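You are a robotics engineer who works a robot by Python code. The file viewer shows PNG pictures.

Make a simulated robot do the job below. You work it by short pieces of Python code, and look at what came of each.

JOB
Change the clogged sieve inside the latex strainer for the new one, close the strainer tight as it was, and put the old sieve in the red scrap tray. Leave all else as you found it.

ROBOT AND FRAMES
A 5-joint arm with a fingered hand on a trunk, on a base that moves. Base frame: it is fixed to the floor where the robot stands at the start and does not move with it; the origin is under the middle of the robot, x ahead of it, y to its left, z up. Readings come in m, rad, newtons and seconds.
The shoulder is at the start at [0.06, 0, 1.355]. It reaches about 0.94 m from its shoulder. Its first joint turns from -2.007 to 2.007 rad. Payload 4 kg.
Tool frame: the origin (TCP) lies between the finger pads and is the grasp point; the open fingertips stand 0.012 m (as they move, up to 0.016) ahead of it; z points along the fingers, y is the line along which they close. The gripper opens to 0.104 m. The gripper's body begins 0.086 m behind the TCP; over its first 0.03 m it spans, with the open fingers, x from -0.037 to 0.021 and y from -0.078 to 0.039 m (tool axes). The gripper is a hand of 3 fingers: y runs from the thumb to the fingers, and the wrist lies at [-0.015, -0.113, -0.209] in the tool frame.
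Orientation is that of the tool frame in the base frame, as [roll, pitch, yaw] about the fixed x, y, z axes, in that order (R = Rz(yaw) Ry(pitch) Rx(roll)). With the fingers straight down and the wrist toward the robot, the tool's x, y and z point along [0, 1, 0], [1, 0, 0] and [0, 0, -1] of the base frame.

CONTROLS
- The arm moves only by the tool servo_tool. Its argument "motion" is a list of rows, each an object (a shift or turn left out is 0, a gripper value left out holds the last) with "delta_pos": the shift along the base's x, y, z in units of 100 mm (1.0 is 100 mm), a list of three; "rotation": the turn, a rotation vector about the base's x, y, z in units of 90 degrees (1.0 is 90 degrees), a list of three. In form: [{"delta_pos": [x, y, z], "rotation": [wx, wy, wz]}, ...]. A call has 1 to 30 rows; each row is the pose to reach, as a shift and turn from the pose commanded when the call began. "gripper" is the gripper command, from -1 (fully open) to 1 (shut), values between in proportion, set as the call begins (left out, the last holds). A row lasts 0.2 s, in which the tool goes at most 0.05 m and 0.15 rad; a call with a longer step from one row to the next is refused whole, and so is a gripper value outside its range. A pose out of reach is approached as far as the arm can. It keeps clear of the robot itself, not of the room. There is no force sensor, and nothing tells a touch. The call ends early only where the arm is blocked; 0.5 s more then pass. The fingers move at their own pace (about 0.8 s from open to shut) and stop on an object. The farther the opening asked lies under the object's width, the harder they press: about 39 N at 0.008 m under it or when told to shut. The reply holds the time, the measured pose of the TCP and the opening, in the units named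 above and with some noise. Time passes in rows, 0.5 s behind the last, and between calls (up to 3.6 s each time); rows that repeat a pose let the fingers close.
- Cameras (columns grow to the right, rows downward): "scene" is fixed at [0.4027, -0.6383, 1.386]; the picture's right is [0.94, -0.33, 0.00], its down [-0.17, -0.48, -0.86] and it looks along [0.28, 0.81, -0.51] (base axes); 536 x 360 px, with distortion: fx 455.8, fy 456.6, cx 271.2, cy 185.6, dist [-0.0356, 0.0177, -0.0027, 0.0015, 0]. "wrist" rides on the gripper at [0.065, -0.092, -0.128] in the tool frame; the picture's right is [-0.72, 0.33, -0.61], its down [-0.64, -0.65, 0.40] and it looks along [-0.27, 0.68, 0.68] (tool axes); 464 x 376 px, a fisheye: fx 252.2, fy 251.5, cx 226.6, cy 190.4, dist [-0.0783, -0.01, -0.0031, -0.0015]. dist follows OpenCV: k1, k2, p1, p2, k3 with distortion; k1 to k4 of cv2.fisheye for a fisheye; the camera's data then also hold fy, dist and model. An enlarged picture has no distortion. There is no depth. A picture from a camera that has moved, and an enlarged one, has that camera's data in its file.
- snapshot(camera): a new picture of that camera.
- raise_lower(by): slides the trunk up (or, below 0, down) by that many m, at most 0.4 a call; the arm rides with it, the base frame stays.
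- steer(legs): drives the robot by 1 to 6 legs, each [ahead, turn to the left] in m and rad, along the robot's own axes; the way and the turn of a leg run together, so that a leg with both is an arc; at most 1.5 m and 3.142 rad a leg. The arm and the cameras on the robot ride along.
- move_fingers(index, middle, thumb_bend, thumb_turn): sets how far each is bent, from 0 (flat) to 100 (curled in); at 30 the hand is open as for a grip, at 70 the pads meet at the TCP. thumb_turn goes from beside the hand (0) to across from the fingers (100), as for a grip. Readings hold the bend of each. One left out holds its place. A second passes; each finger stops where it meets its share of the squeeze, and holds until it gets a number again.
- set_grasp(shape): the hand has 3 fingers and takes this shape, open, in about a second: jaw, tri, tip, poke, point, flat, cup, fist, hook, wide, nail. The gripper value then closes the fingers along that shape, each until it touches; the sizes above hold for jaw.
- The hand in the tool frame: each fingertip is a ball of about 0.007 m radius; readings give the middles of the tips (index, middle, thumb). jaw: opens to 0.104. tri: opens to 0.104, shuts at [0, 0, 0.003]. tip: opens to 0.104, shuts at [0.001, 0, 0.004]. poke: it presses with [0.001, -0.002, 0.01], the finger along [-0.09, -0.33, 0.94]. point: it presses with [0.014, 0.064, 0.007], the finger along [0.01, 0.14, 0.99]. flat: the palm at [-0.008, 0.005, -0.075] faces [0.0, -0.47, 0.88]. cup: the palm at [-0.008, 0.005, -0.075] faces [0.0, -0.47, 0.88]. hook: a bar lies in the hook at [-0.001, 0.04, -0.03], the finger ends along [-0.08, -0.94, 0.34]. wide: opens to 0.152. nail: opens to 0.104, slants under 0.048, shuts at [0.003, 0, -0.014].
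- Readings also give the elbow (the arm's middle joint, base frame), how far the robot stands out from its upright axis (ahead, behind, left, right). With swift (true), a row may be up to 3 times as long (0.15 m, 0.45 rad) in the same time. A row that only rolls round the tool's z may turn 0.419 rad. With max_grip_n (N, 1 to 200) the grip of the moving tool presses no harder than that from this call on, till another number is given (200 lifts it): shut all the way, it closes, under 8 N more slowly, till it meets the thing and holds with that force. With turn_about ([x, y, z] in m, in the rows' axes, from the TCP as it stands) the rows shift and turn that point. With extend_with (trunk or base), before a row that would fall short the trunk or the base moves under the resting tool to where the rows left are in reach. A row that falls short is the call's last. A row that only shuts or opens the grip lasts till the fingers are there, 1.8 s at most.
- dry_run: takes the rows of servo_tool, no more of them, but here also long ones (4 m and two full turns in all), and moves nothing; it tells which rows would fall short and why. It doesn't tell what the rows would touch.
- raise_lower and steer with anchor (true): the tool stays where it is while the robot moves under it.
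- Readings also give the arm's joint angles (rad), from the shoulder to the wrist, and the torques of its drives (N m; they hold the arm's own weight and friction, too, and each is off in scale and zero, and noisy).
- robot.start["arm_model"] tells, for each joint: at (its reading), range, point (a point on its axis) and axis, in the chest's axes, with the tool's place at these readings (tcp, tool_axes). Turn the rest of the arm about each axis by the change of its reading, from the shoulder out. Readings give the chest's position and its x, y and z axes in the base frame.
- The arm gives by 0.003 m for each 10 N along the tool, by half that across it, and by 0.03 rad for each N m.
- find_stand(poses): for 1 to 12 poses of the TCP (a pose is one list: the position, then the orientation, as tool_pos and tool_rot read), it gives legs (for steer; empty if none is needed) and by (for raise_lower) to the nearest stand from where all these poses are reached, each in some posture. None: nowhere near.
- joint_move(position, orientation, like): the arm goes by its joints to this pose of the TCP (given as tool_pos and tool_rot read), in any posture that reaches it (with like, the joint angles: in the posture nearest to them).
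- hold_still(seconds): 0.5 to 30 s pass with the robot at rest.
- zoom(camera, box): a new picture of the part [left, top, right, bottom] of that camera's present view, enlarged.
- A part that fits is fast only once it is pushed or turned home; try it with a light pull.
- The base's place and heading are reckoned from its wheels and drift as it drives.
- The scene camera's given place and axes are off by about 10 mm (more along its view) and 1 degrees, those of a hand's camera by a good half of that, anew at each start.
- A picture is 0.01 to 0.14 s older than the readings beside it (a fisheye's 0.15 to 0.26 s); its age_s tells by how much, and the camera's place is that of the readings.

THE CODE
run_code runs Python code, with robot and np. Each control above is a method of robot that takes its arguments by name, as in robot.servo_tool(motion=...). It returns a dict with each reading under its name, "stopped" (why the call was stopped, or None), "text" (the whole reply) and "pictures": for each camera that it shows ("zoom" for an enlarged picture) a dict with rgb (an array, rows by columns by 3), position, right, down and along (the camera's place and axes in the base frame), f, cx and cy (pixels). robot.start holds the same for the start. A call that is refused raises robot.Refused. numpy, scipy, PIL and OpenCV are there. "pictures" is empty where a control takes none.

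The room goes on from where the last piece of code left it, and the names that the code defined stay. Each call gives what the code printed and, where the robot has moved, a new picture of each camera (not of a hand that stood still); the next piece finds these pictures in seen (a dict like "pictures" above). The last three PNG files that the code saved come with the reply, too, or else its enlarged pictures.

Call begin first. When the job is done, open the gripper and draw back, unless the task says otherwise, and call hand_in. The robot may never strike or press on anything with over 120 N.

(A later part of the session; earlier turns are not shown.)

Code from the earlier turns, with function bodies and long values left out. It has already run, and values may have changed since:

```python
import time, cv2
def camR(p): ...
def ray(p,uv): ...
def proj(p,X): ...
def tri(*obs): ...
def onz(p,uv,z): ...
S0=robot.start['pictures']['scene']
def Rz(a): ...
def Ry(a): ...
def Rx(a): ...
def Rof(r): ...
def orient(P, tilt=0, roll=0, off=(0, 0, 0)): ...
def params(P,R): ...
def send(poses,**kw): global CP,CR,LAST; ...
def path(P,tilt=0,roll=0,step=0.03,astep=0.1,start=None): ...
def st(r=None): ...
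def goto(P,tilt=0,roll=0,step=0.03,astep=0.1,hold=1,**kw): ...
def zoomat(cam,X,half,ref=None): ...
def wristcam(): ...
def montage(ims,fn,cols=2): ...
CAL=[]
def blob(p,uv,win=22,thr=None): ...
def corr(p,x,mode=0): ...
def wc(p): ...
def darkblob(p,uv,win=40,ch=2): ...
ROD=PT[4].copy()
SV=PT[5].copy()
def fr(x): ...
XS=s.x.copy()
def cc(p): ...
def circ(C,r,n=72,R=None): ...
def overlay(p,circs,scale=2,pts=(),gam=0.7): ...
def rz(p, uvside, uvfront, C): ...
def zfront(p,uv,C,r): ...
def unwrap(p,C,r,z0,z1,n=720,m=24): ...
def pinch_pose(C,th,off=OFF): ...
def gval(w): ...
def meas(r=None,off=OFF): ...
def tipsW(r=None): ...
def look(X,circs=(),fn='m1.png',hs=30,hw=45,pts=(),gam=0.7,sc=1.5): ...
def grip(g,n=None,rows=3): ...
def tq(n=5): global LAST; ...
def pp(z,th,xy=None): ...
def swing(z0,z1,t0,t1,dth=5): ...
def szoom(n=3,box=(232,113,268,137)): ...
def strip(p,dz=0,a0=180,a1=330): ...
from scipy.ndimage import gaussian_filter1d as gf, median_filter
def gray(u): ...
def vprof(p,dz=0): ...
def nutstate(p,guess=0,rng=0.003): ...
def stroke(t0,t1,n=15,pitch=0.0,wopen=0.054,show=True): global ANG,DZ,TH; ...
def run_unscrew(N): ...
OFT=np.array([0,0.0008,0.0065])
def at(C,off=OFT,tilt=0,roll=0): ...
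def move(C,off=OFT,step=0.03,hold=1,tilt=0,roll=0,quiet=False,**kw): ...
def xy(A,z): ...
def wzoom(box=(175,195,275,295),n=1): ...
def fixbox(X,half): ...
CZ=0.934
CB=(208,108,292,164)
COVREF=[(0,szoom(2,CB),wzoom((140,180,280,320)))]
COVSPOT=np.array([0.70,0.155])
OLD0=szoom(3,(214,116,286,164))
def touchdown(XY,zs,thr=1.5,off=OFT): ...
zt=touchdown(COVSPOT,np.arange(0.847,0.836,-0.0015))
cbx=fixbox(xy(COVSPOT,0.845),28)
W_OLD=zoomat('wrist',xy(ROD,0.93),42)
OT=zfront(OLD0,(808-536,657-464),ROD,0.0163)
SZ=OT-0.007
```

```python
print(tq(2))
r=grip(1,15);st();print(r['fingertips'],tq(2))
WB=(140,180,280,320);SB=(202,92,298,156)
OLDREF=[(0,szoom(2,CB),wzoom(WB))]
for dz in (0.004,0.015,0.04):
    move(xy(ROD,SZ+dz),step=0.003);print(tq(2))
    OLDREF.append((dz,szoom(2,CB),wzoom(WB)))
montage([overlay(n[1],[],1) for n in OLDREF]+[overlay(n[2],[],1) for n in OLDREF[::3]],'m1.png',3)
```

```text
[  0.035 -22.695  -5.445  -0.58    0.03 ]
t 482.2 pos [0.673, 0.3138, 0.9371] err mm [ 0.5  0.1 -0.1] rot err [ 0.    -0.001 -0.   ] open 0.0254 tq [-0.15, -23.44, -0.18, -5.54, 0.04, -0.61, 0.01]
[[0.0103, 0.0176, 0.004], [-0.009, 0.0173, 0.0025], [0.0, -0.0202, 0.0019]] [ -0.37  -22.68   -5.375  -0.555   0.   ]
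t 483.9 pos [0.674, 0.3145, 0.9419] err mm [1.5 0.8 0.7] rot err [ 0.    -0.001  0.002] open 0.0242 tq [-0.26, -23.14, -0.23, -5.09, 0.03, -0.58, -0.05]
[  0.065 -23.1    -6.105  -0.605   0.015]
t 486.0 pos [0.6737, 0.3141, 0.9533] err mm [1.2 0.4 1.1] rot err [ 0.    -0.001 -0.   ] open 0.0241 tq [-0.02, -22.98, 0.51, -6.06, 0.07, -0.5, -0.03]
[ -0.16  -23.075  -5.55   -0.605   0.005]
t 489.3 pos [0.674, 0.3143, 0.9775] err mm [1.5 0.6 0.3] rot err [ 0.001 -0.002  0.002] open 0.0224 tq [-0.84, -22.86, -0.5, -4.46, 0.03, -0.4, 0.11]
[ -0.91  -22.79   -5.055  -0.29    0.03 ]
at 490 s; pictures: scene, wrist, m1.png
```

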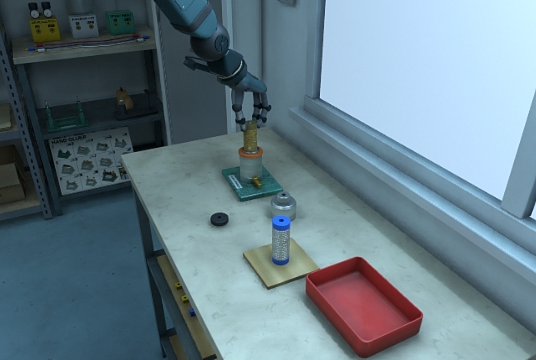

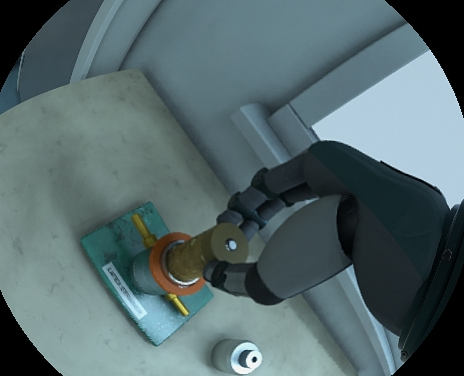

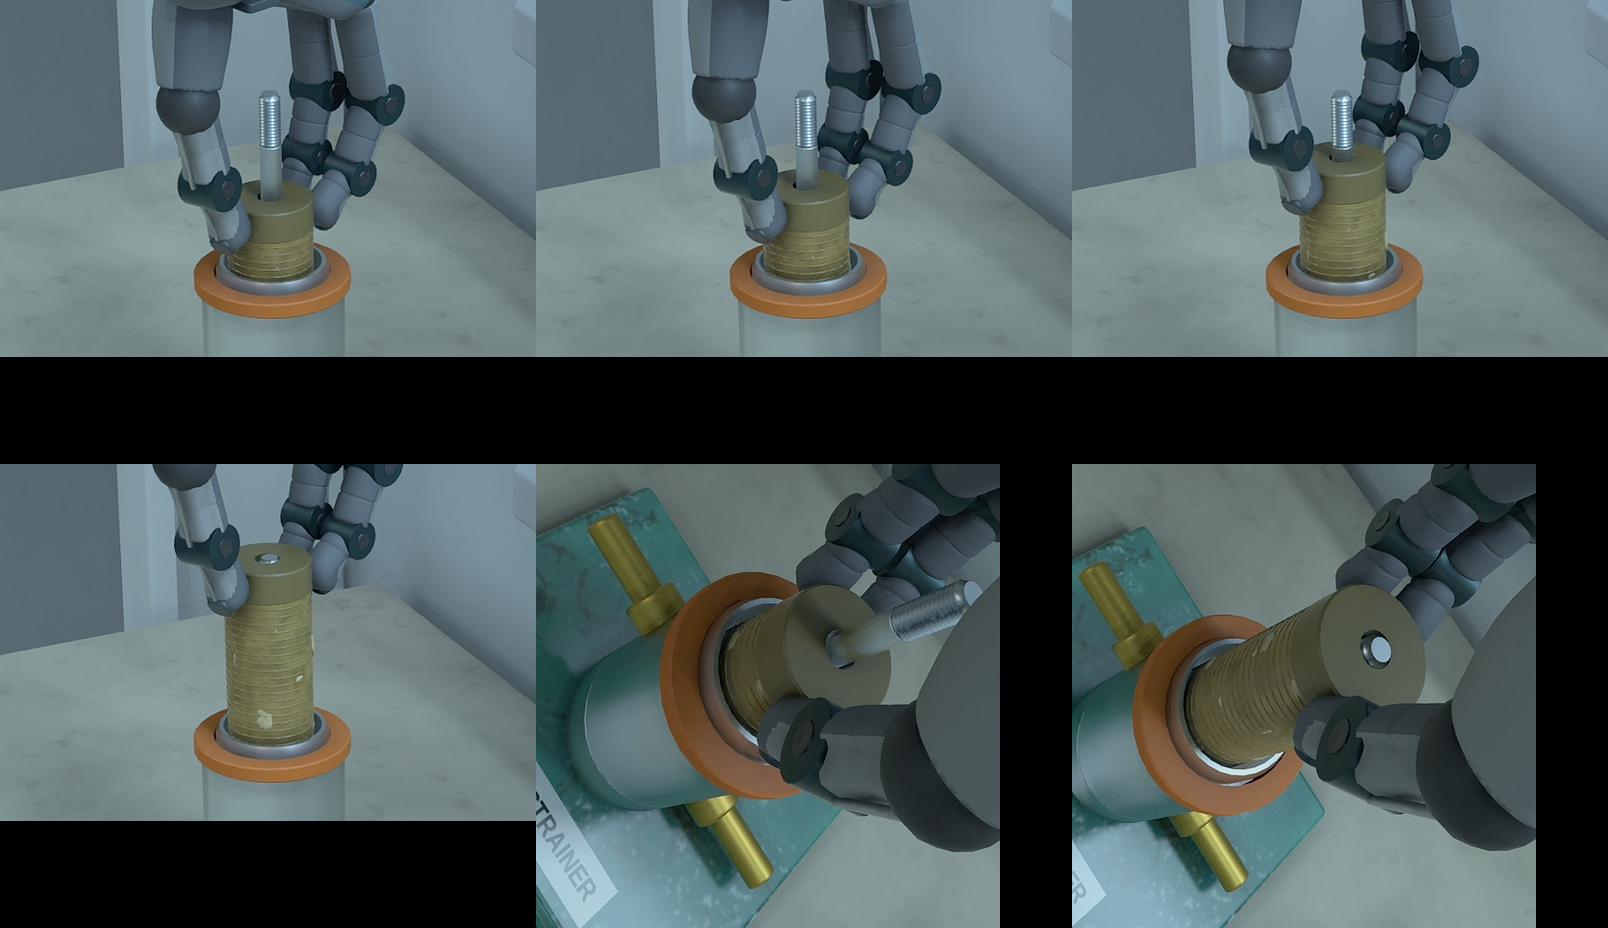

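```python
SB2=(190,72,310,152)
for dz in (0.07,0.10,0.125,0.155):
    r=move(xy(ROD,SZ+dz),step=0.005);print(r['fingertips'])
    OLDREF.append((dz,szoom(2,SB2),wzoom(WB)))
montage([overlay(n[1],[],1) for n in OLDREF[-4:]]+[overlay(n[2],[],1) for n in OLDREF[-2:]],'m1.png',3)
```

```text
t 492.0 pos [0.6733, 0.3148, 1.008] err mm [0.8 1.1 0.8] rot err [ 0.001 -0.002  0.002] open 0.0224 tq [-0.33, -22.89, -0.03, -6.52, 0.02, -0.43, -0.01]
[[0.0074, 0.0176, 0.0037], [-0.0073, 0.0175, 0.004], [0.0001, -0.0199, 0.0028]]
t 493.7 pos [0.6728, 0.3146, 1.0389] err mm [0.3 0.9 1.7] rot err [ 0.001 -0.002  0.002] open 0.0233 tq [0.03, -21.7, -0.73, -6.04, 0.04, -0.41, 0.0]
[[0.0074, 0.0176, 0.0037], [-0.0087, 0.0168, 0.0029], [-0.0005, -0.0197, 0.0023]]
t 495.0 pos [0.6727, 0.3141, 1.063] err mm [0.2 0.4 0.8] rot err [ 0.    -0.001 -0.   ] open 0.0233 tq [-0.08, -22.4, -0.61, -6.32, 0.01, -0.46, -0.05]
[[0.0074, 0.0176, 0.0037], [-0.0087, 0.0168, 0.0029], [-0.0005, -0.0197, 0.0023]]
t 497.0 pos [0.6737, 0.3133, 1.0942] err mm [ 1.2 -0.4  2. ] rot err [ 0.    -0.001 -0.   ] open 0.0233 tq [0.35, -22.09, -0.48, -6.67, 0.09, -0.68, -0.01]
[[0.0074, 0.0176, 0.0037], [-0.0089, 0.0156, 0.0025], [0.001, -0.0209, 0.0035]]
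at 497 s; pictures: scene, wrist, m1.png
```

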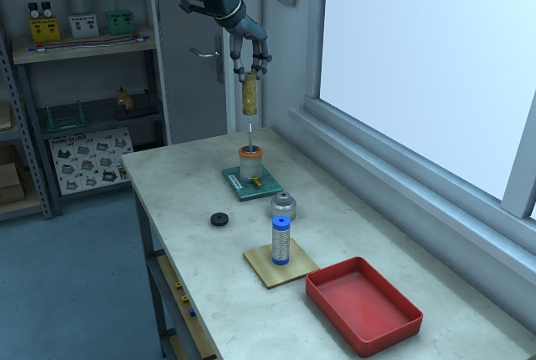

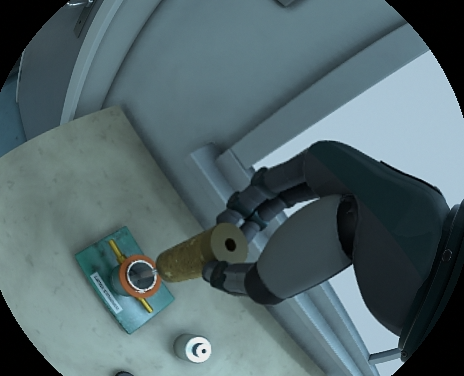

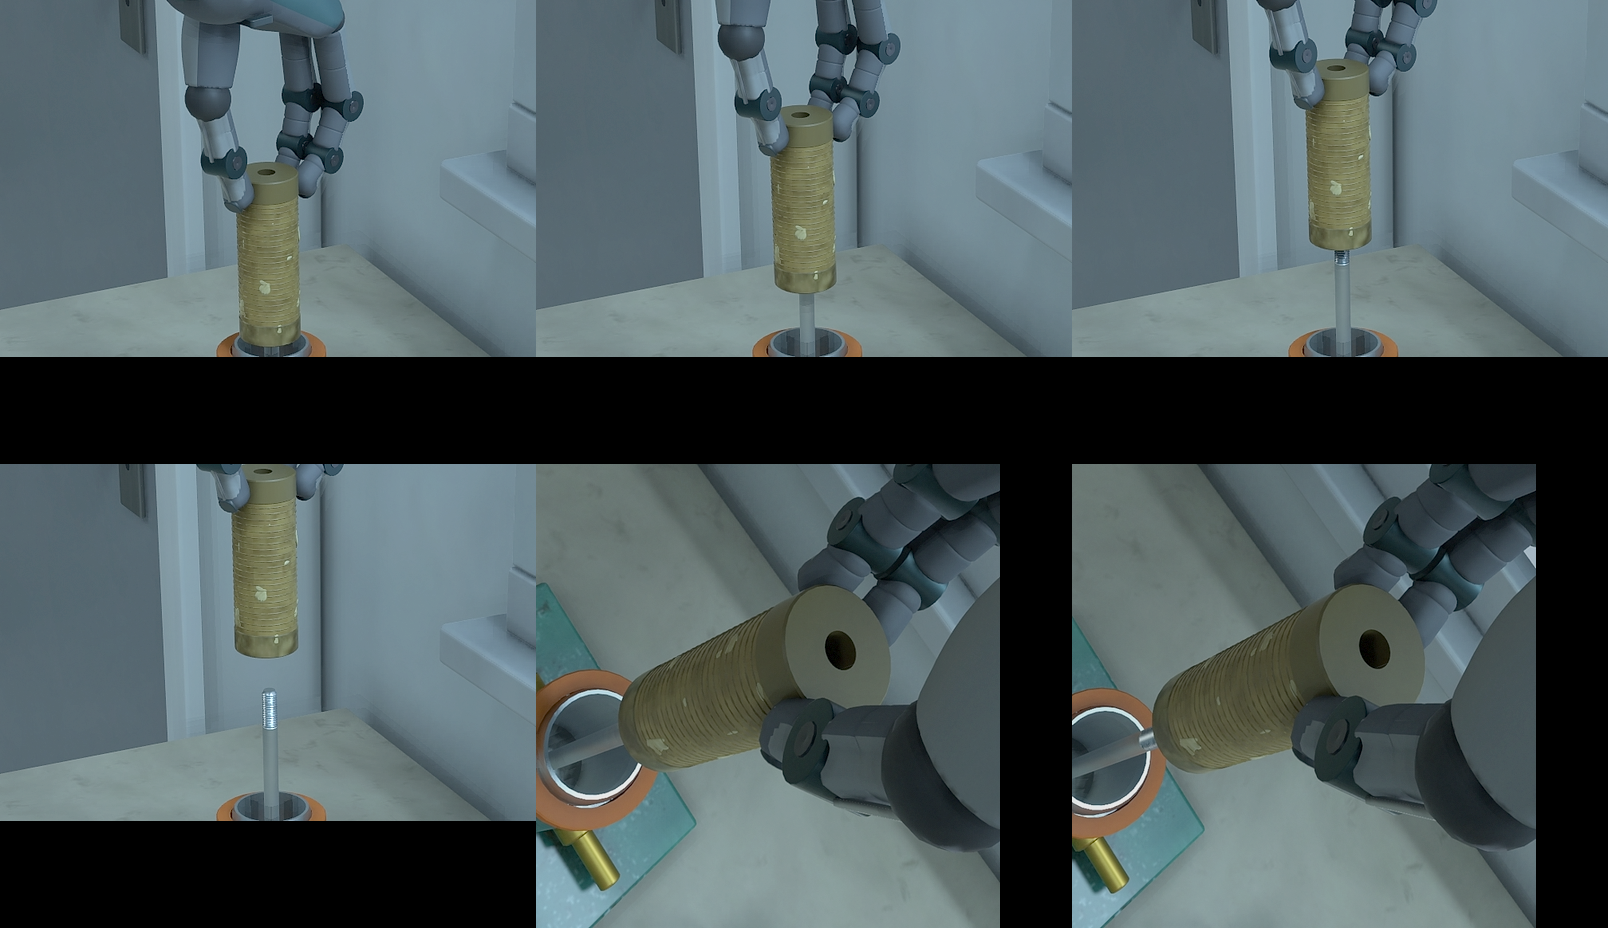

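```python
TRAY=np.array([0.725,-0.160])
move(xy(TRAY,SZ+0.155),step=0.025)
EMPTY=szoom(3,(214,116,286,164))
move(xy(TRAY,0.925),step=0.02)
zt=touchdown(TRAY,np.arange(0.914,0.898,-0.0015),thr=1.2);print(zt)
a,b=look(xy(TRAY,0.86),[],hs=70,hw=90)
```

```text
t 501.5 pos [0.7256, -0.1581, 1.0935] err mm [1.4 1.7 1.3] rot err [ 0.001 -0.005 -0.004] open 0.0229 tq [0.54, -21.8, -0.66, -6.18, 0.05, -0.69, -0.06]
t 504.0 pos [0.7239, -0.1589, 0.9328] err mm [-0.3  0.9  1.3] rot err [ 0.001 -0.005 -0.004] open 0.0229 tq [0.11, -23.05, -0.05, -5.31, 0.07, -0.74, 0.03]
0.914 [ -0.16   -23.2367  -5.3467  -0.64    -0.02  ]
0.9125 [ 0.7245 -0.1603  0.9135] [  0.02  -22.89   -5.285  -0.69   -0.005]
0.911 [ 0.7253 -0.1591  0.9124] [  0.23  -22.85   -5.06   -0.665   0.   ]
0.9095 [ 0.7266 -0.1597  0.9114] [ -0.41  -22.94   -5.495  -0.635   0.005]
0.908 [ 0.7243 -0.1587  0.9102] [ -0.265 -23.52   -5.49   -0.625  -0.035]
0.9065 [ 0.726  -0.1591  0.9075] [  0.07  -23.665  -5.385  -0.655   0.   ]
0.905 [ 0.7261 -0.1603  0.9059] [ -0.05  -23.26   -5.655  -0.68    0.025]
0.9035 [ 0.7249 -0.1595  0.9054] [  0.22  -22.285  -4.905  -0.415  -0.04 ]
0.902 [ 0.7253 -0.1592  0.9049] [  0.175 -20.39   -3.74   -0.19   -0.05 ]
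0.9020000000000005
at 519 s; pictures: scene, wrist, m1.png
```

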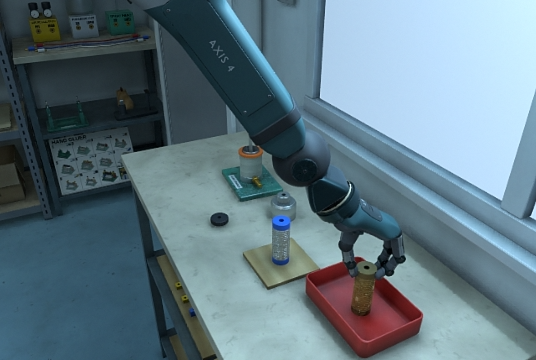

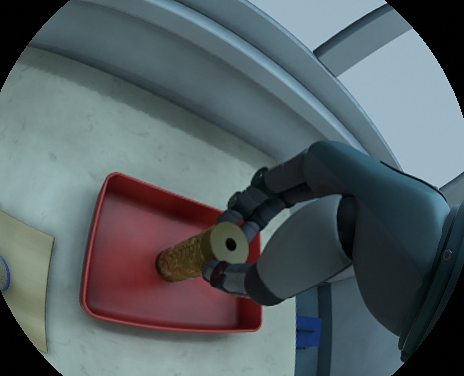

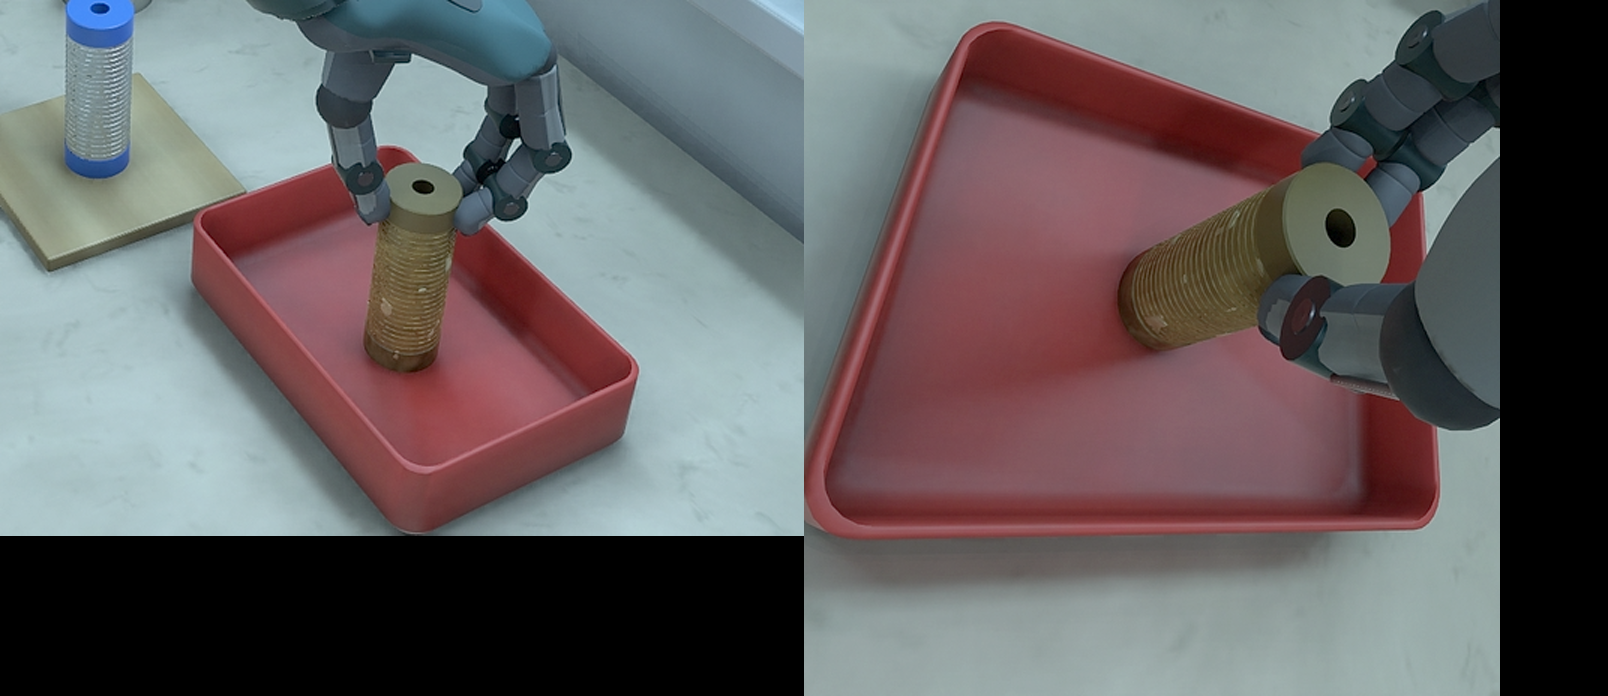

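```python
move(xy(TRAY,0.9035),step=0.002)
grip(gval(0.056),rows=3)
move(xy(TRAY,0.95),step=0.012)
move(xy([0.68,-0.10],1.08),step=0.03)
S0c=corr(S0,XS,0)
print('table back corner',onz(S0c,(268,128),0.8145),onz(S0c,(500,352),0.8145))
print('sill',tri((S0c,(290,109)),(wc(CAL[1]['w'][0]),(846-464,97))))
move(xy([0.70,0.27],1.09),step=0.035,hold=3)
p=zoomat('wrist',xy(ROD,0.88),40)
montage([overlay(p,[],2,gam=0.5)],'m1.png',1)
```

```text
t 519.0 pos [0.7243, -0.1598, 0.9117] err mm [ 0.1 -0.   1.7] rot err [ 0.    -0.007 -0.004] open 0.0235 tq [0.87, -21.75, -0.5, -4.9, 0.05, -0.4, 0.0]
t 521.8 pos [0.7239, -0.1586, 0.9579] err mm [-0.3  1.2  1.4] rot err [ 0.003  0.001 -0.002] open 0.0558 tq [0.11, -22.4, -0.23, -5.42, 0.03, -0.56, -0.05]
t 523.5 pos [0.6794, -0.0992, 1.0878] err mm [0.2 0.7 1.3] rot err [ 0.002  0.001 -0.001] open 0.0558 tq [-0.4, -19.12, -0.37, -5.54, -0.01, -0.5, 0.03]
table back corner [0.8278 0.6445 0.8145] [ 0.8933 -0.3067  0.8145]
sill (array([0.8179, 0.4373, 0.9491]), [0.0045, 0.0045])
t 526.6 pos [0.6998, 0.2694, 1.0968] err mm [ 0.5 -0.3  0.3] rot err [ 0.004  0.002 -0.003] open 0.0558 tq [0.34, -22.23, -0.46, -6.1, 0.05, -0.7, 0.05]
at 527 s; pictures: scene, wrist, m1.png
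```

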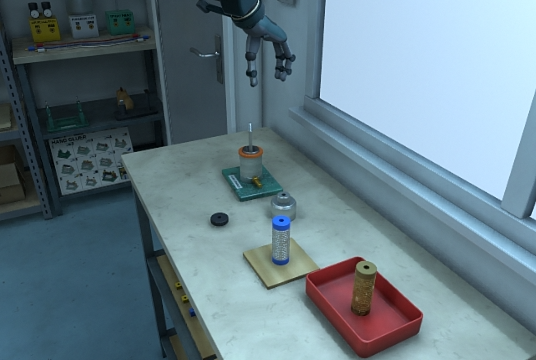

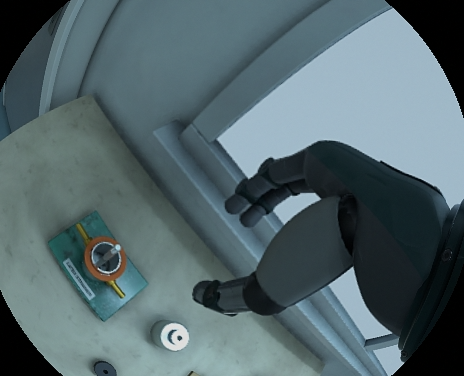

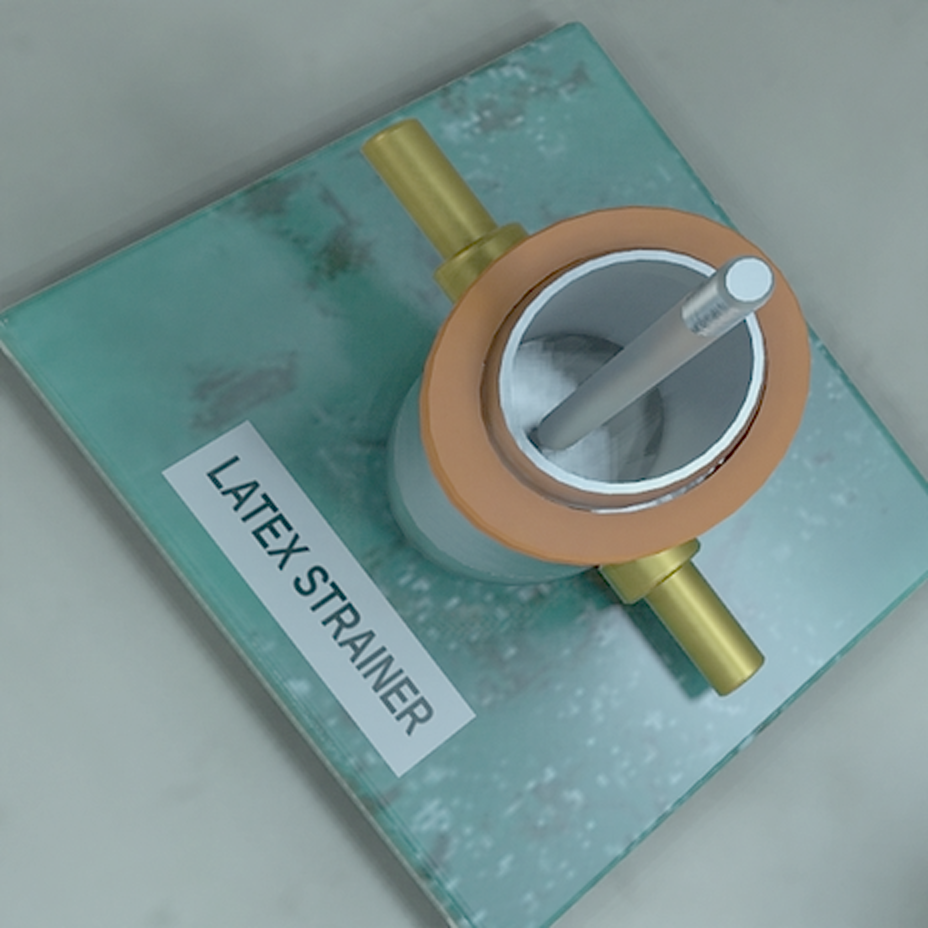

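```python
move(xy(SV,1.0),step=0.035)
move(xy(SV,0.935),step=0.015)
NSZ=SV[2]-0.007
move(xy(SV,NSZ),step=0.008,hold=2)
nb=fixbox(xy(SV,0.875),42)
n0=szoom(1,nb);w0=wzoom(WB)
r=grip(1,15);st();print(r['fingertips'])
n1=szoom(1,nb);w1=wzoom(WB)
move(xy(SV,NSZ+0.02),step=0.004)
n2=szoom(1,nb);w2=wzoom(WB)
cs=[(SV,0.0165),(xy(SV,0.822),0.0165)]
montage([overlay(p,cs,1) for p in (n0,n1)]+[overlay(n2,[],1)]+[overlay(p,cs,1) for p in (w0,w1)]+[overlay(w2,[],1)],'m1.png',3)
```

```text
t 529.3 pos [0.6392, 0.0002, 1.0068] err mm [ 0.9 -0.5  0.3] rot err [ 0.002 -0.003 -0.004] open 0.0558 tq [0.16, -19.7, -0.64, -3.51, 0.11, -0.66, -0.01]
t 530.9 pos [0.6374, -0.0007, 0.9428] err mm [-0.9 -1.4  1.3] rot err [ 0.002 -0.003 -0.004] open 0.0558 tq [0.11, -20.7, -0.28, -3.16, 0.0, -0.72, 0.0]
t 532.1 pos [0.6386, 0.001, 0.9159] err mm [0.3 0.3 0.7] rot err [ 0.002 -0.003 -0.004] open 0.0558 tq [0.41, -20.21, -0.58, -3.15, 0.02, -0.65, -0.05]
t 534.3 pos [0.6387, 0.001, 0.9158] err mm [0.4 0.3 0.6] rot err [ 0.002 -0.003 -0.004] open 0.0225 tq [-0.18, -20.18, -0.39, -3.32, 0.02, -0.65, -0.04]
[[0.0081, 0.0166, 0.0041], [-0.0104, 0.0171, 0.004], [0.0004, -0.0209, 0.0037]]
t 536.0 pos [0.6384, 0.0002, 0.9366] err mm [ 0.1 -0.5  1.4] rot err [ 0.002 -0.003 -0.004] open 0.0222 tq [-0.63, -20.57, -0.81, -3.64, -0.02, -0.57, -0.03]
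at 536 s; pictures: scene, wrist, m1.png
```

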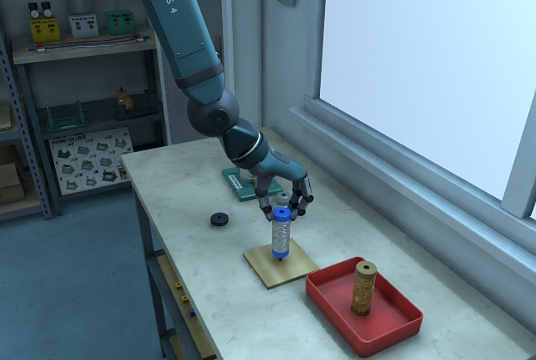

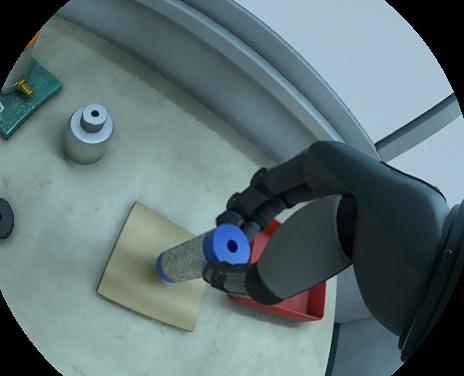

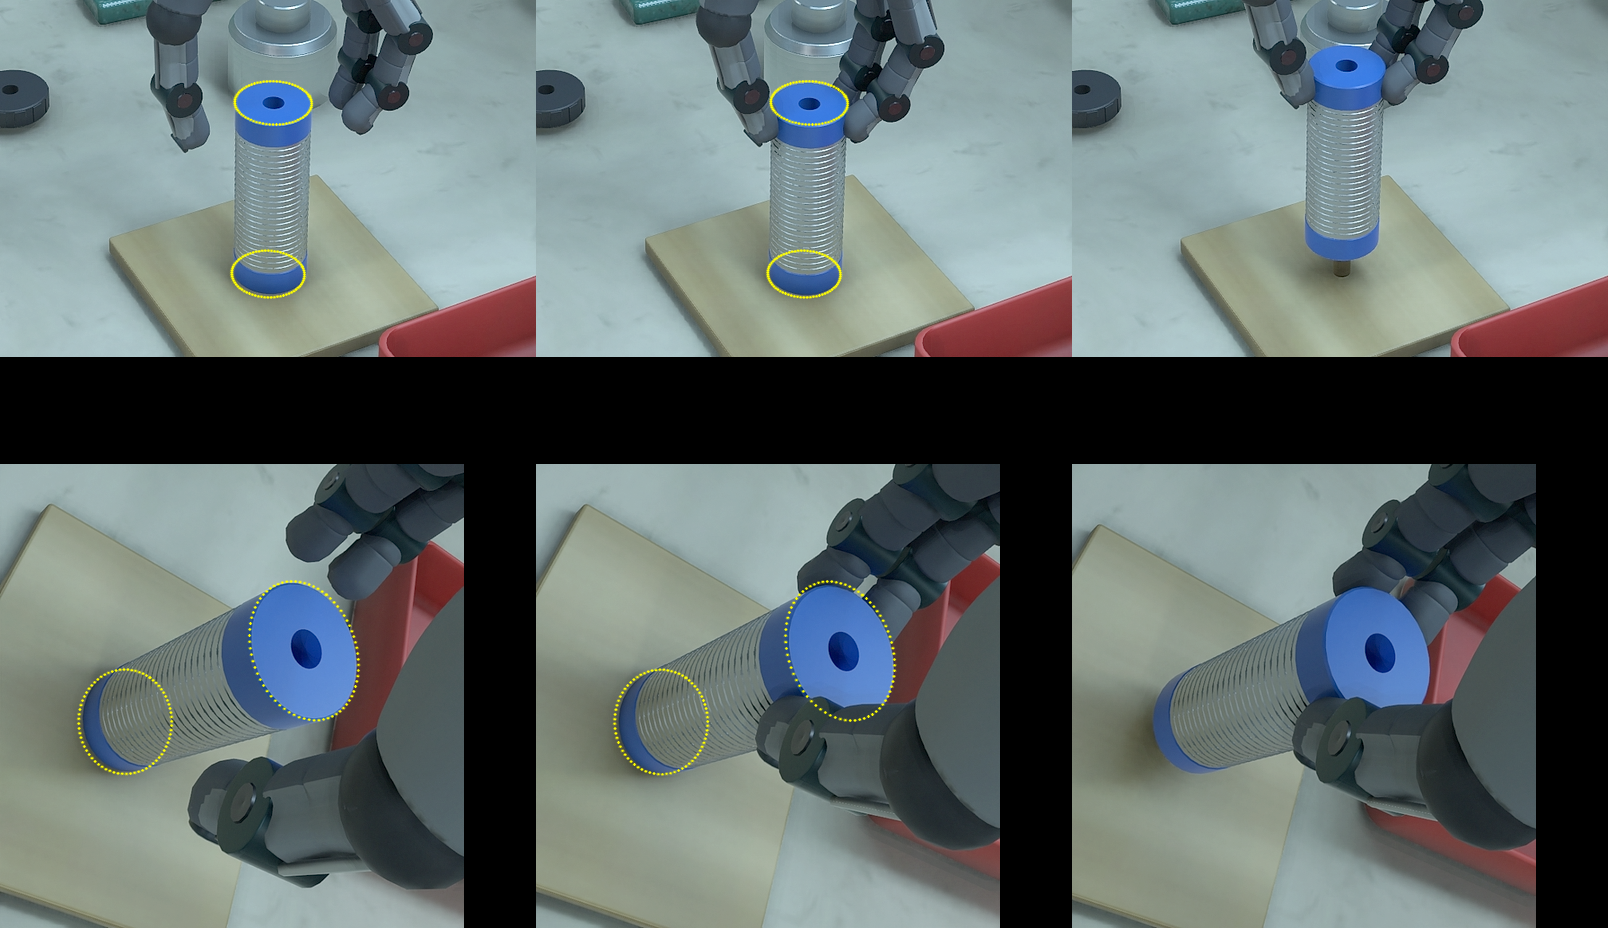

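```python
move(xy(SV,NSZ+0.06),step=0.005)
nb2=fixbox(xy(SV,0.90),60);n3=szoom(1,nb2)
move(xy(SV,NSZ+0.11),step=0.008)
n4=szoom(1,nb2);w4=wzoom(WB)
montage([overlay(p,[],1) for p in (n3,n4,w4)],'m1.png',3)
```

```text
t 538.1 pos [0.6374, 0.0003, 0.977] err mm [-0.9 -0.4  1.8] rot err [ 0.002 -0.003 -0.004] open 0.0214 tq [-0.18, -19.47, -0.12, -3.93, 0.02, -0.57, -0.04]
t 540.0 pos [0.6389, 0.0008, 1.0255] err mm [0.6 0.1 0.3] rot err [ 0.002 -0.003 -0.004] open 0.0212 tq [-0.51, -18.6, -0.23, -4.8, 0.08, -0.63, 0.02]
at 540 s; pictures: scene, wrist, m1.png
```

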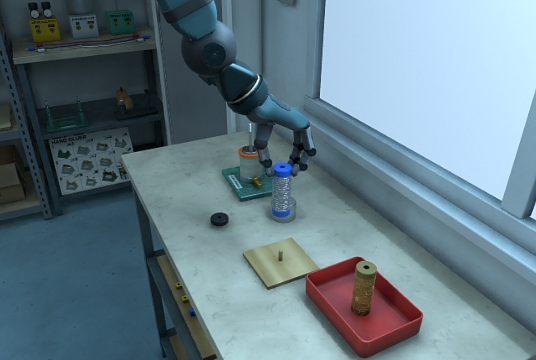

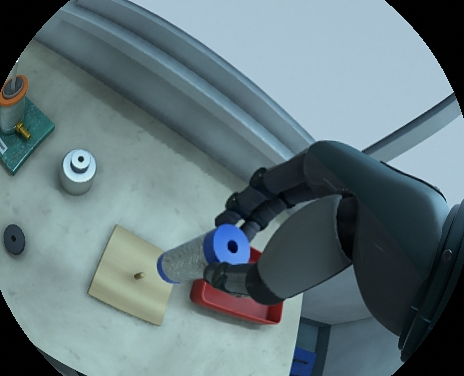

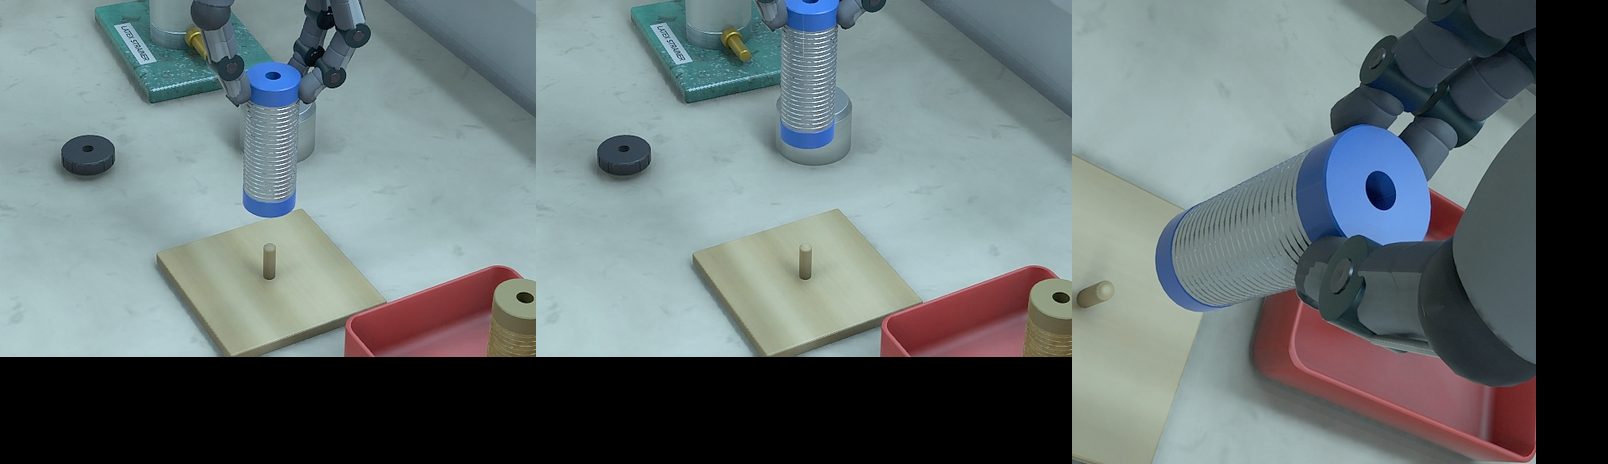

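```python
def rectify(p,z0,z1,hw=0.035,res=0.0001,C=None,zres=None):
    C=ROD if C is None else C;q=cc(p);d=C[:2]-q['position'][:2];d/=np.linalg.norm(d);e=np.array([d[1],-d[0]])
    us=np.arange(-hw,hw+res/2,res);zs=np.arange(z1,z0,-(zres or res))
    Ug,Zg=np.meshgrid(us,zs);X=np.c_[C[0]+Ug.ravel()*e[0],C[1]+Ug.ravel()*e[1],Zg.ravel()]
    uv=proj(q,X).reshape(*Ug.shape,2).astype(np.float32)
    return cv2.remap(p['rgb'],uv[...,0],uv[...,1],cv2.INTER_CUBIC),us,zs,e
def edges(R,zr,r,tol=0.004,c=0.0):
    im,us,zs,e=R;m=(zs>=zr[0])&(zs<=zr[1]);pr=im[m].astype(float).mean(0)
    g=np.linalg.norm(gf(pr,2,axis=0,order=1),axis=1);out=[]
    for sg in (-1,1):
        k=np.where(np.abs(us-(c+sg*r))<tol)[0];out.append(us[k[np.argmax(g[k])]])
    return (out[0]+out[1])/2*1000,(out[1]-out[0])/2*1000
def showrect(R,marks=(-0.0165,0,0.0165),gam=0.7):
    im,us,zs,e=R;im=(255*(im/255.)**gam).astype(np.uint8)
    for u in marks: im[::6,np.argmin(abs(us-u))]=(255,255,0)
    for k,z in enumerate(np.arange(np.ceil(zs[-1]*100)/100,zs[0],0.01)):
        i=np.argmin(abs(zs-z));im[i,:10]=(255,0,0);cv2.putText(im,'%.2f'%z,(12,int(i)+4),0,0.4,(255,255,0),1)
    return im
move(xy(SV,1.09),step=0.02)
move(xy(ROD,1.09),step=0.025)
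move(xy(ROD,1.074),step=0.005,hold=3);LAST=robot.hold_still(seconds=1)
def sieveviews():
    s1=szoom(3,(214,104,286,152));s2=szoom(3,(208,66,292,122));w=wzoom((120,215,220,315),2);w2=wzoom((150,190,260,300),2)
    return s1,s2,w,w2
s1,s2,w,w2=sieveviews()
RS=rectify(s1,0.94,1.02,0.03,0.00012);RS2=rectify(s2,0.98,1.09,0.03,0.00012,zres=0.000165);RW=rectify(w,0.88,1.03,0.03,0.00012,zres=0.000225);RW2=rectify(w2,0.96,1.11,0.03,0.00012,zres=0.000225)
montage([showrect(x) for x in (RS,RS2,RW,RW2)],'m1.png',4)
```

```text
t 541.4 pos [0.6389, -0.0002, 1.0979] err mm [ 0.6 -0.9  1.4] rot err [ 0.002 -0.003 -0.004] open 0.0212 tq [-0.15, -17.73, -0.23, -5.26, 0.05, -0.5, 0.03]
t 544.7 pos [0.6728, 0.3131, 1.0976] err mm [ 0.3 -0.6  1.1] rot err [ 0.002  0.002 -0.001] open 0.0212 tq [-0.08, -22.27, -0.31, -6.48, 0.05, -0.68, -0.06]
t 546.1 pos [0.6731, 0.3142, 1.0818] err mm [0.6 0.5 1.3] rot err [ 0.002  0.002 -0.001] open 0.0219 tq [-0.05, -22.18, -0.27, -6.53, 0.07, -0.7, 0.05]
at 547 s; pictures: scene, wrist
```

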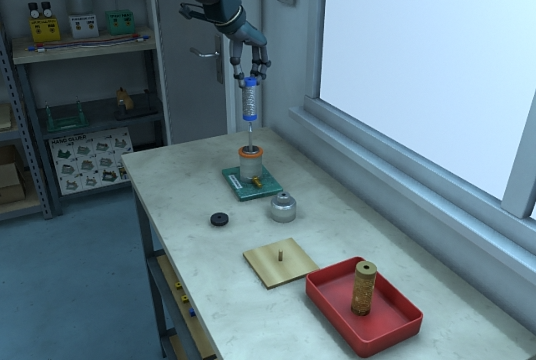

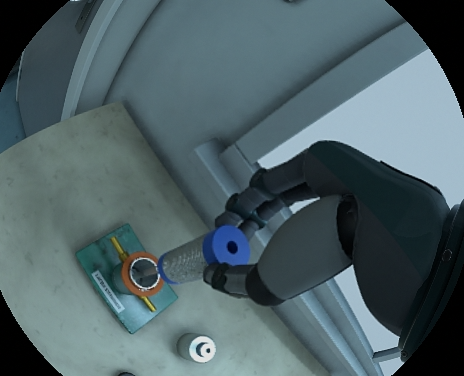

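View /workdir/runs/start0/m1.png

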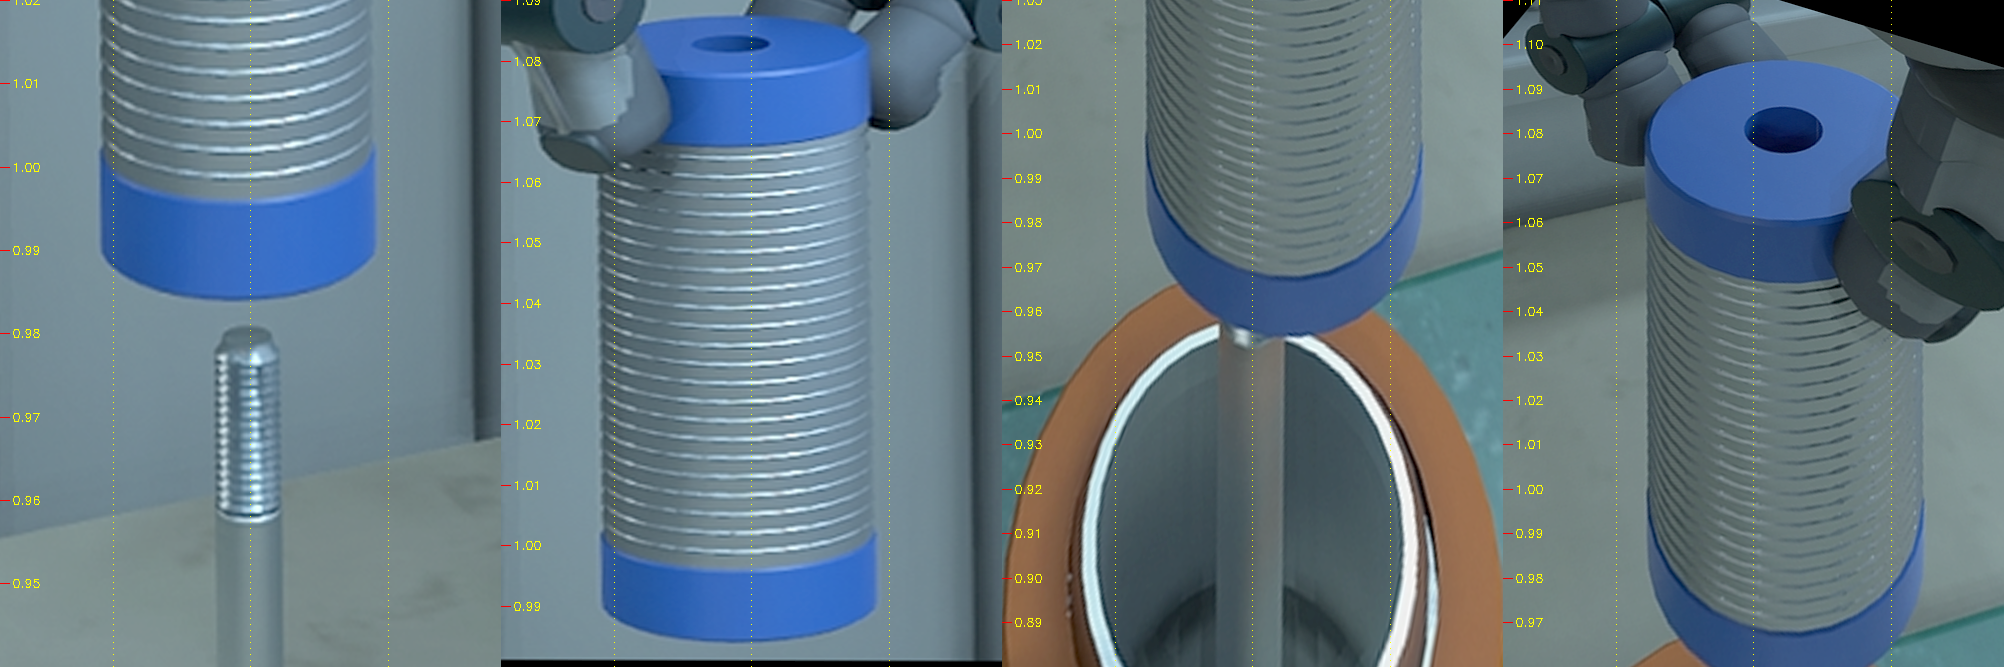

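```python
st()
print('scene rod',edges(RS,(0.942,0.955),0.004,0.002),'bottom',edges(RS,(0.991,0.998),0.0165),'e',RS[3])
print('wrist rod',edges(RW,(0.90,0.945),0.004,0.002),'bottom',edges(RW,(0.985,0.995),0.0165,c=0.003),'e',RW[3])
for p in (w0,w4,w2):
    q=cc(p);print(p['f'],p['cx'],p['cy'],p['P'],q['position'],p['rgb'].shape)
def hole_tool(p,uv,zt):
    o,d=ray(cc(p),uv);o=p['R'].T@(o-p['P']);d=p['R'].T@d;return o+d*(zt-o[2])/d[2]
wn=wzoom(WB)
for p in (w0,w1,w4,wn): 
    c_,a_=darkblob(p,(307,187),35);print(c_,hole_tool(p,c_,0.0))
print(hole_tool(OLDREF[0][2],(304,186),0),hole_tool(OLDREF[-1][2],(302,185),0))
montage([overlay(wn,[(xy(ROD,1.081),0.0047),(xy(ROD,0.987),0.0165),(xy(ROD,0.93),0.004)],1.5),overlay(w,[(xy(ROD,0.987),0.0165),(xy(ROD,0.93),0.004)],1.5)],'m1.png',2)
```

```text
t 547.1 pos [0.6726, 0.3125, 1.0817] err mm [ 0.1 -1.2  1.2] rot err [ 0.002  0.002 -0.001] open 0.0218 tq [0.0, -22.0, -0.18, -6.24, 0.07, -0.61, 0.01]
scene rod (np.float64(-0.06000000000035144), np.float64(4.019999999999954)) bottom (np.float64(-1.5000000000003344), np.float64(16.499999999999808)) e [ 0.9605 -0.2783]
wrist rod (np.float64(-0.24000000000035276), np.float64(3.9599999999999516)) bottom (np.float64(3.7799999999996032), np.float64(16.499999999999808)) e [-0.1896 -0.9819]
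698.3 290.7 30.1 [0.6386 0.001  0.9159] [0.5502 0.0728 1.0403] (464, 464, 3)
698.3 290.7 30.1 [0.6389 0.0008 1.0255] [0.5505 0.0726 1.1499] (464, 464, 3)
930.8 325.2 1.4 [0.6726 0.3125 1.0817] [0.5616 0.3356 1.2065] (464, 464, 3)
[305.7443 184.5219] [-0.0001  0.      0.    ]
[306.9853 187.0052] [-0.0007 -0.0003 -0.    ]
[308.172  190.0945] [-0.0013 -0.0008  0.    ]
[307.1311 192.3437] [-0.0012 -0.0015 -0.    ]
[ 0.0002 -0.0006  0.    ] [ 0.0008 -0.0008  0.    ]
at 547 s; pictures: m1.png
```

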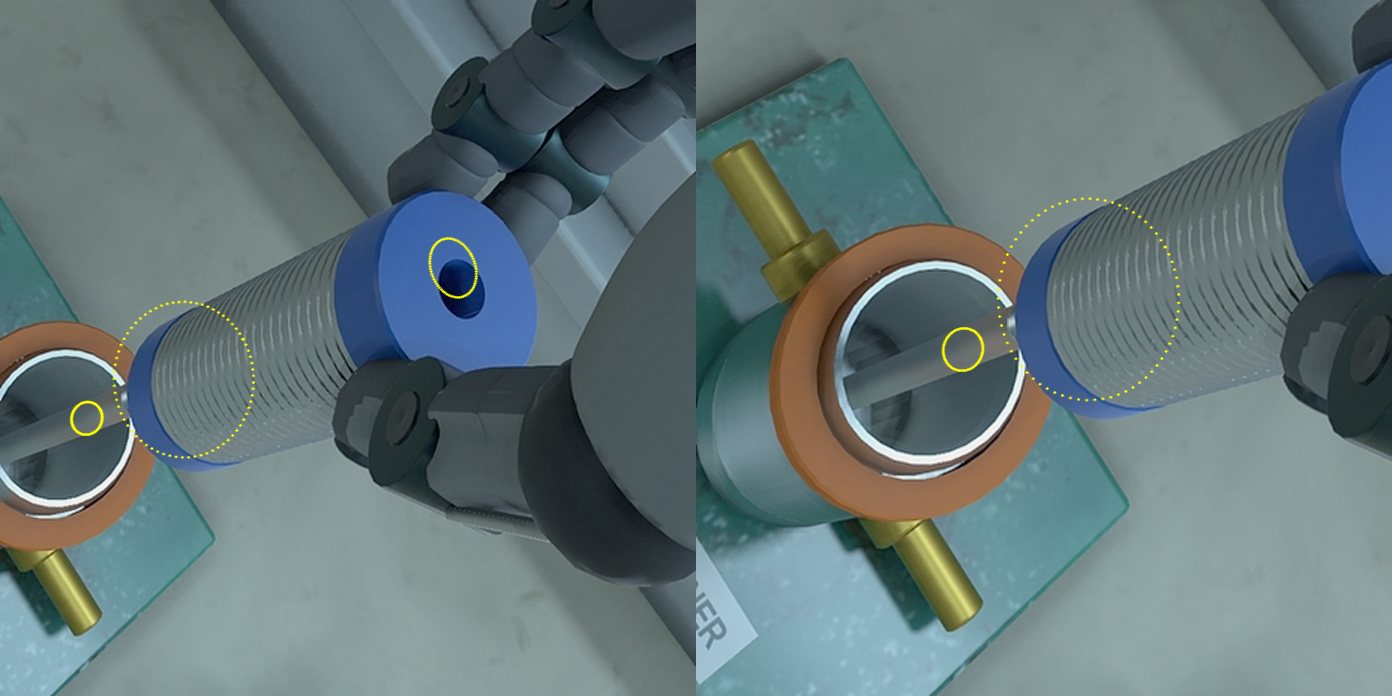

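```python
def sieve_off(zb):
    global LAST
    LAST=robot.hold_still(seconds=0.6)
    s1=szoom(2,(214,104,286,152));w=wzoom((120,215,220,315),2)
    RS=rectify(s1,0.94,1.02,0.03,0.00012);RW=rectify(w,0.88,1.03,0.03,0.00012,zres=0.000225)
    a=edges(RS,(zb+0.002,zb+0.009),0.0165)[0]-edges(RS,(0.942,0.955),0.004,0.002)[0]
    b=edges(RW,(zb-0.003,zb+0.007),0.0165,0.005)[0]-edges(RW,(0.90,0.935),0.004,0.0025)[0]
    d=np.linalg.solve(np.array([RS[3],RW[3]]),[a,b]);print('offsets',round(a,2),round(b,2),'-> xy mm',d.round(2));return d/1000,RS,RW
AIM=ROD[:2]+np.array([0.0025,0.0036])
for i in range(4):
    move(xy(AIM,1.068),step=0.003,hold=2)
    d,RS,RW=sieve_off(0.9835)
    if np.linalg.norm(d)<0.00045: break
    AIM=AIM-d*0.8
print(AIM-ROD[:2])
montage([showrect(x) for x in (RS,RW)],'m1.png',2)
```

```text
t 548.2 pos [0.6742, 0.3167, 1.0751] err mm [-0.8 -0.6  0.6] rot err [ 0.002  0.003 -0.002] open 0.0217 tq [0.05, -22.38, -0.1, -5.88, 0.0, -0.75, 0.0]
offsets 0.24 -0.6 -> xy mm [0.4  0.52]
t 549.5 pos [0.6742, 0.3167, 1.0752] err mm [-0.5 -0.2  0.7] rot err [ 0.003  0.003 -0.004] open 0.0217 tq [0.01, -22.17, -0.11, -6.34, 0.04, -0.65, 0.05]
offsets 0.24 -0.54 -> xy mm [0.38 0.46]
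t 550.8 pos [0.6742, 0.3167, 1.0751] err mm [-0.2  0.2  0.6] rot err [ 0.003  0.003 -0.004] open 0.0217 tq [0.16, -22.2, -0.35, -6.26, 0.06, -0.6, 0.0]
offsets 1.86 -0.42 -> xy mm [ 1.93 -0.02]
t 552.3 pos [0.6737, 0.316, 1.0753] err mm [ 0.9 -0.5  0.8] rot err [ 0.003  0.003 -0.004] open 0.0201 tq [-0.27, -21.79, -0.36, -6.57, 0.03, -0.7, -0.01]
offsets 0.66 0.06 -> xy mm [ 0.63 -0.2 ]
[-0.0002  0.003 ]
at 553 s; pictures: scene, wrist, m1.png
```

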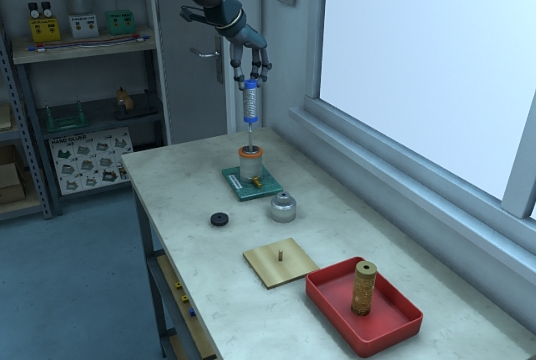

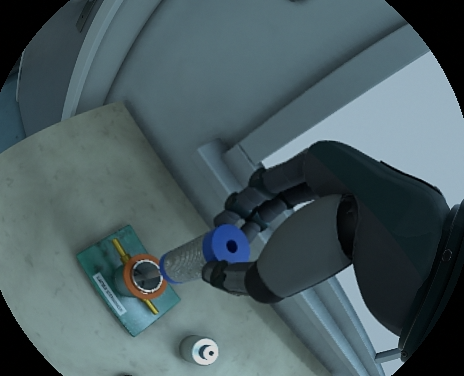

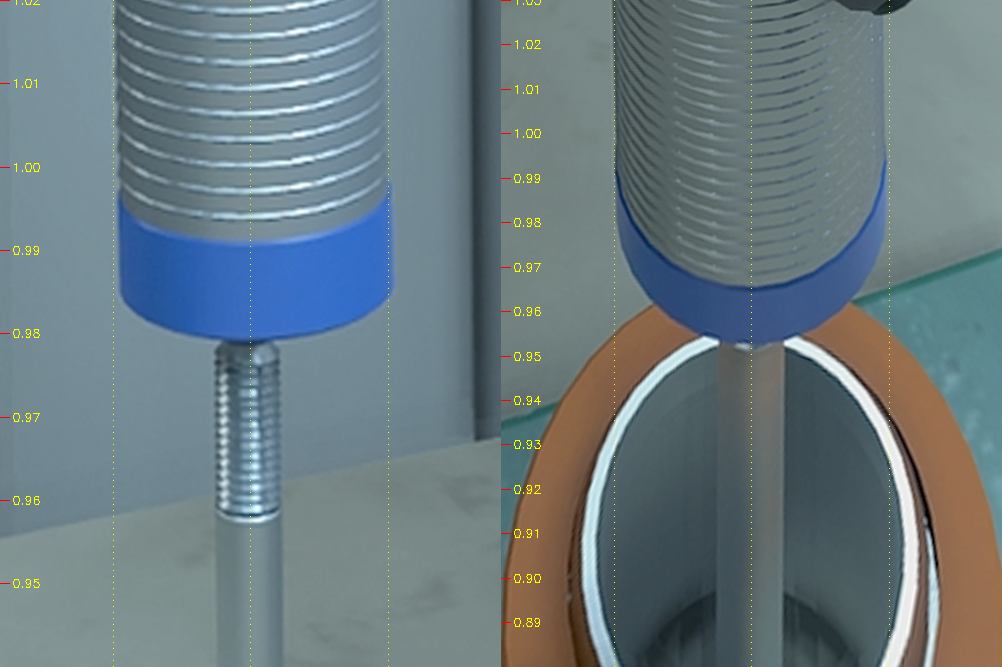

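```python
T0=tq(2);print(T0)
move(xy(AIM,1.065),step=0.002,quiet=True)
d,RS,RW=sieve_off(0.9815)
ok=np.linalg.norm(d)<0.0014
if ok:
    for z in (1.062,1.059,1.055,1.048):
        move(xy(AIM,z),step=0.002,quiet=True);T=tq(1);print(z,meas(off=OFT).round(4),T,LAST['opening'])
        if T[1]-T0[1]>2: print('load');break
s1=szoom(2,(202,76,298,140));w=wzoom(WB)
montage([showrect(rectify(s1,0.94,1.07,0.03,0.0002)),overlay(w,[],1.4)],'m1.png',2)
```

```text
[ -0.19  -22.42   -6.505  -0.605   0.04 ]
offsets -1.02 0.18 -> xy mm [-1.05  0.05]
1.062 [0.6741 0.3173 1.0625] [  0.12 -22.17  -6.6   -0.62   0.03] 0.0196
1.059 [0.6739 0.3166 1.0606] [ -0.6  -22.1   -6.02  -0.63   0.  ] 0.0196
1.055 [0.6729 0.3161 1.0554] [ -0.23 -22.45  -5.96  -0.62  -0.01] 0.0196
1.048 [0.6727 0.3168 1.0501] [ -0.08 -22.34  -6.25  -0.61   0.  ] 0.0196
at 562 s; pictures: scene, wrist, m1.png
```

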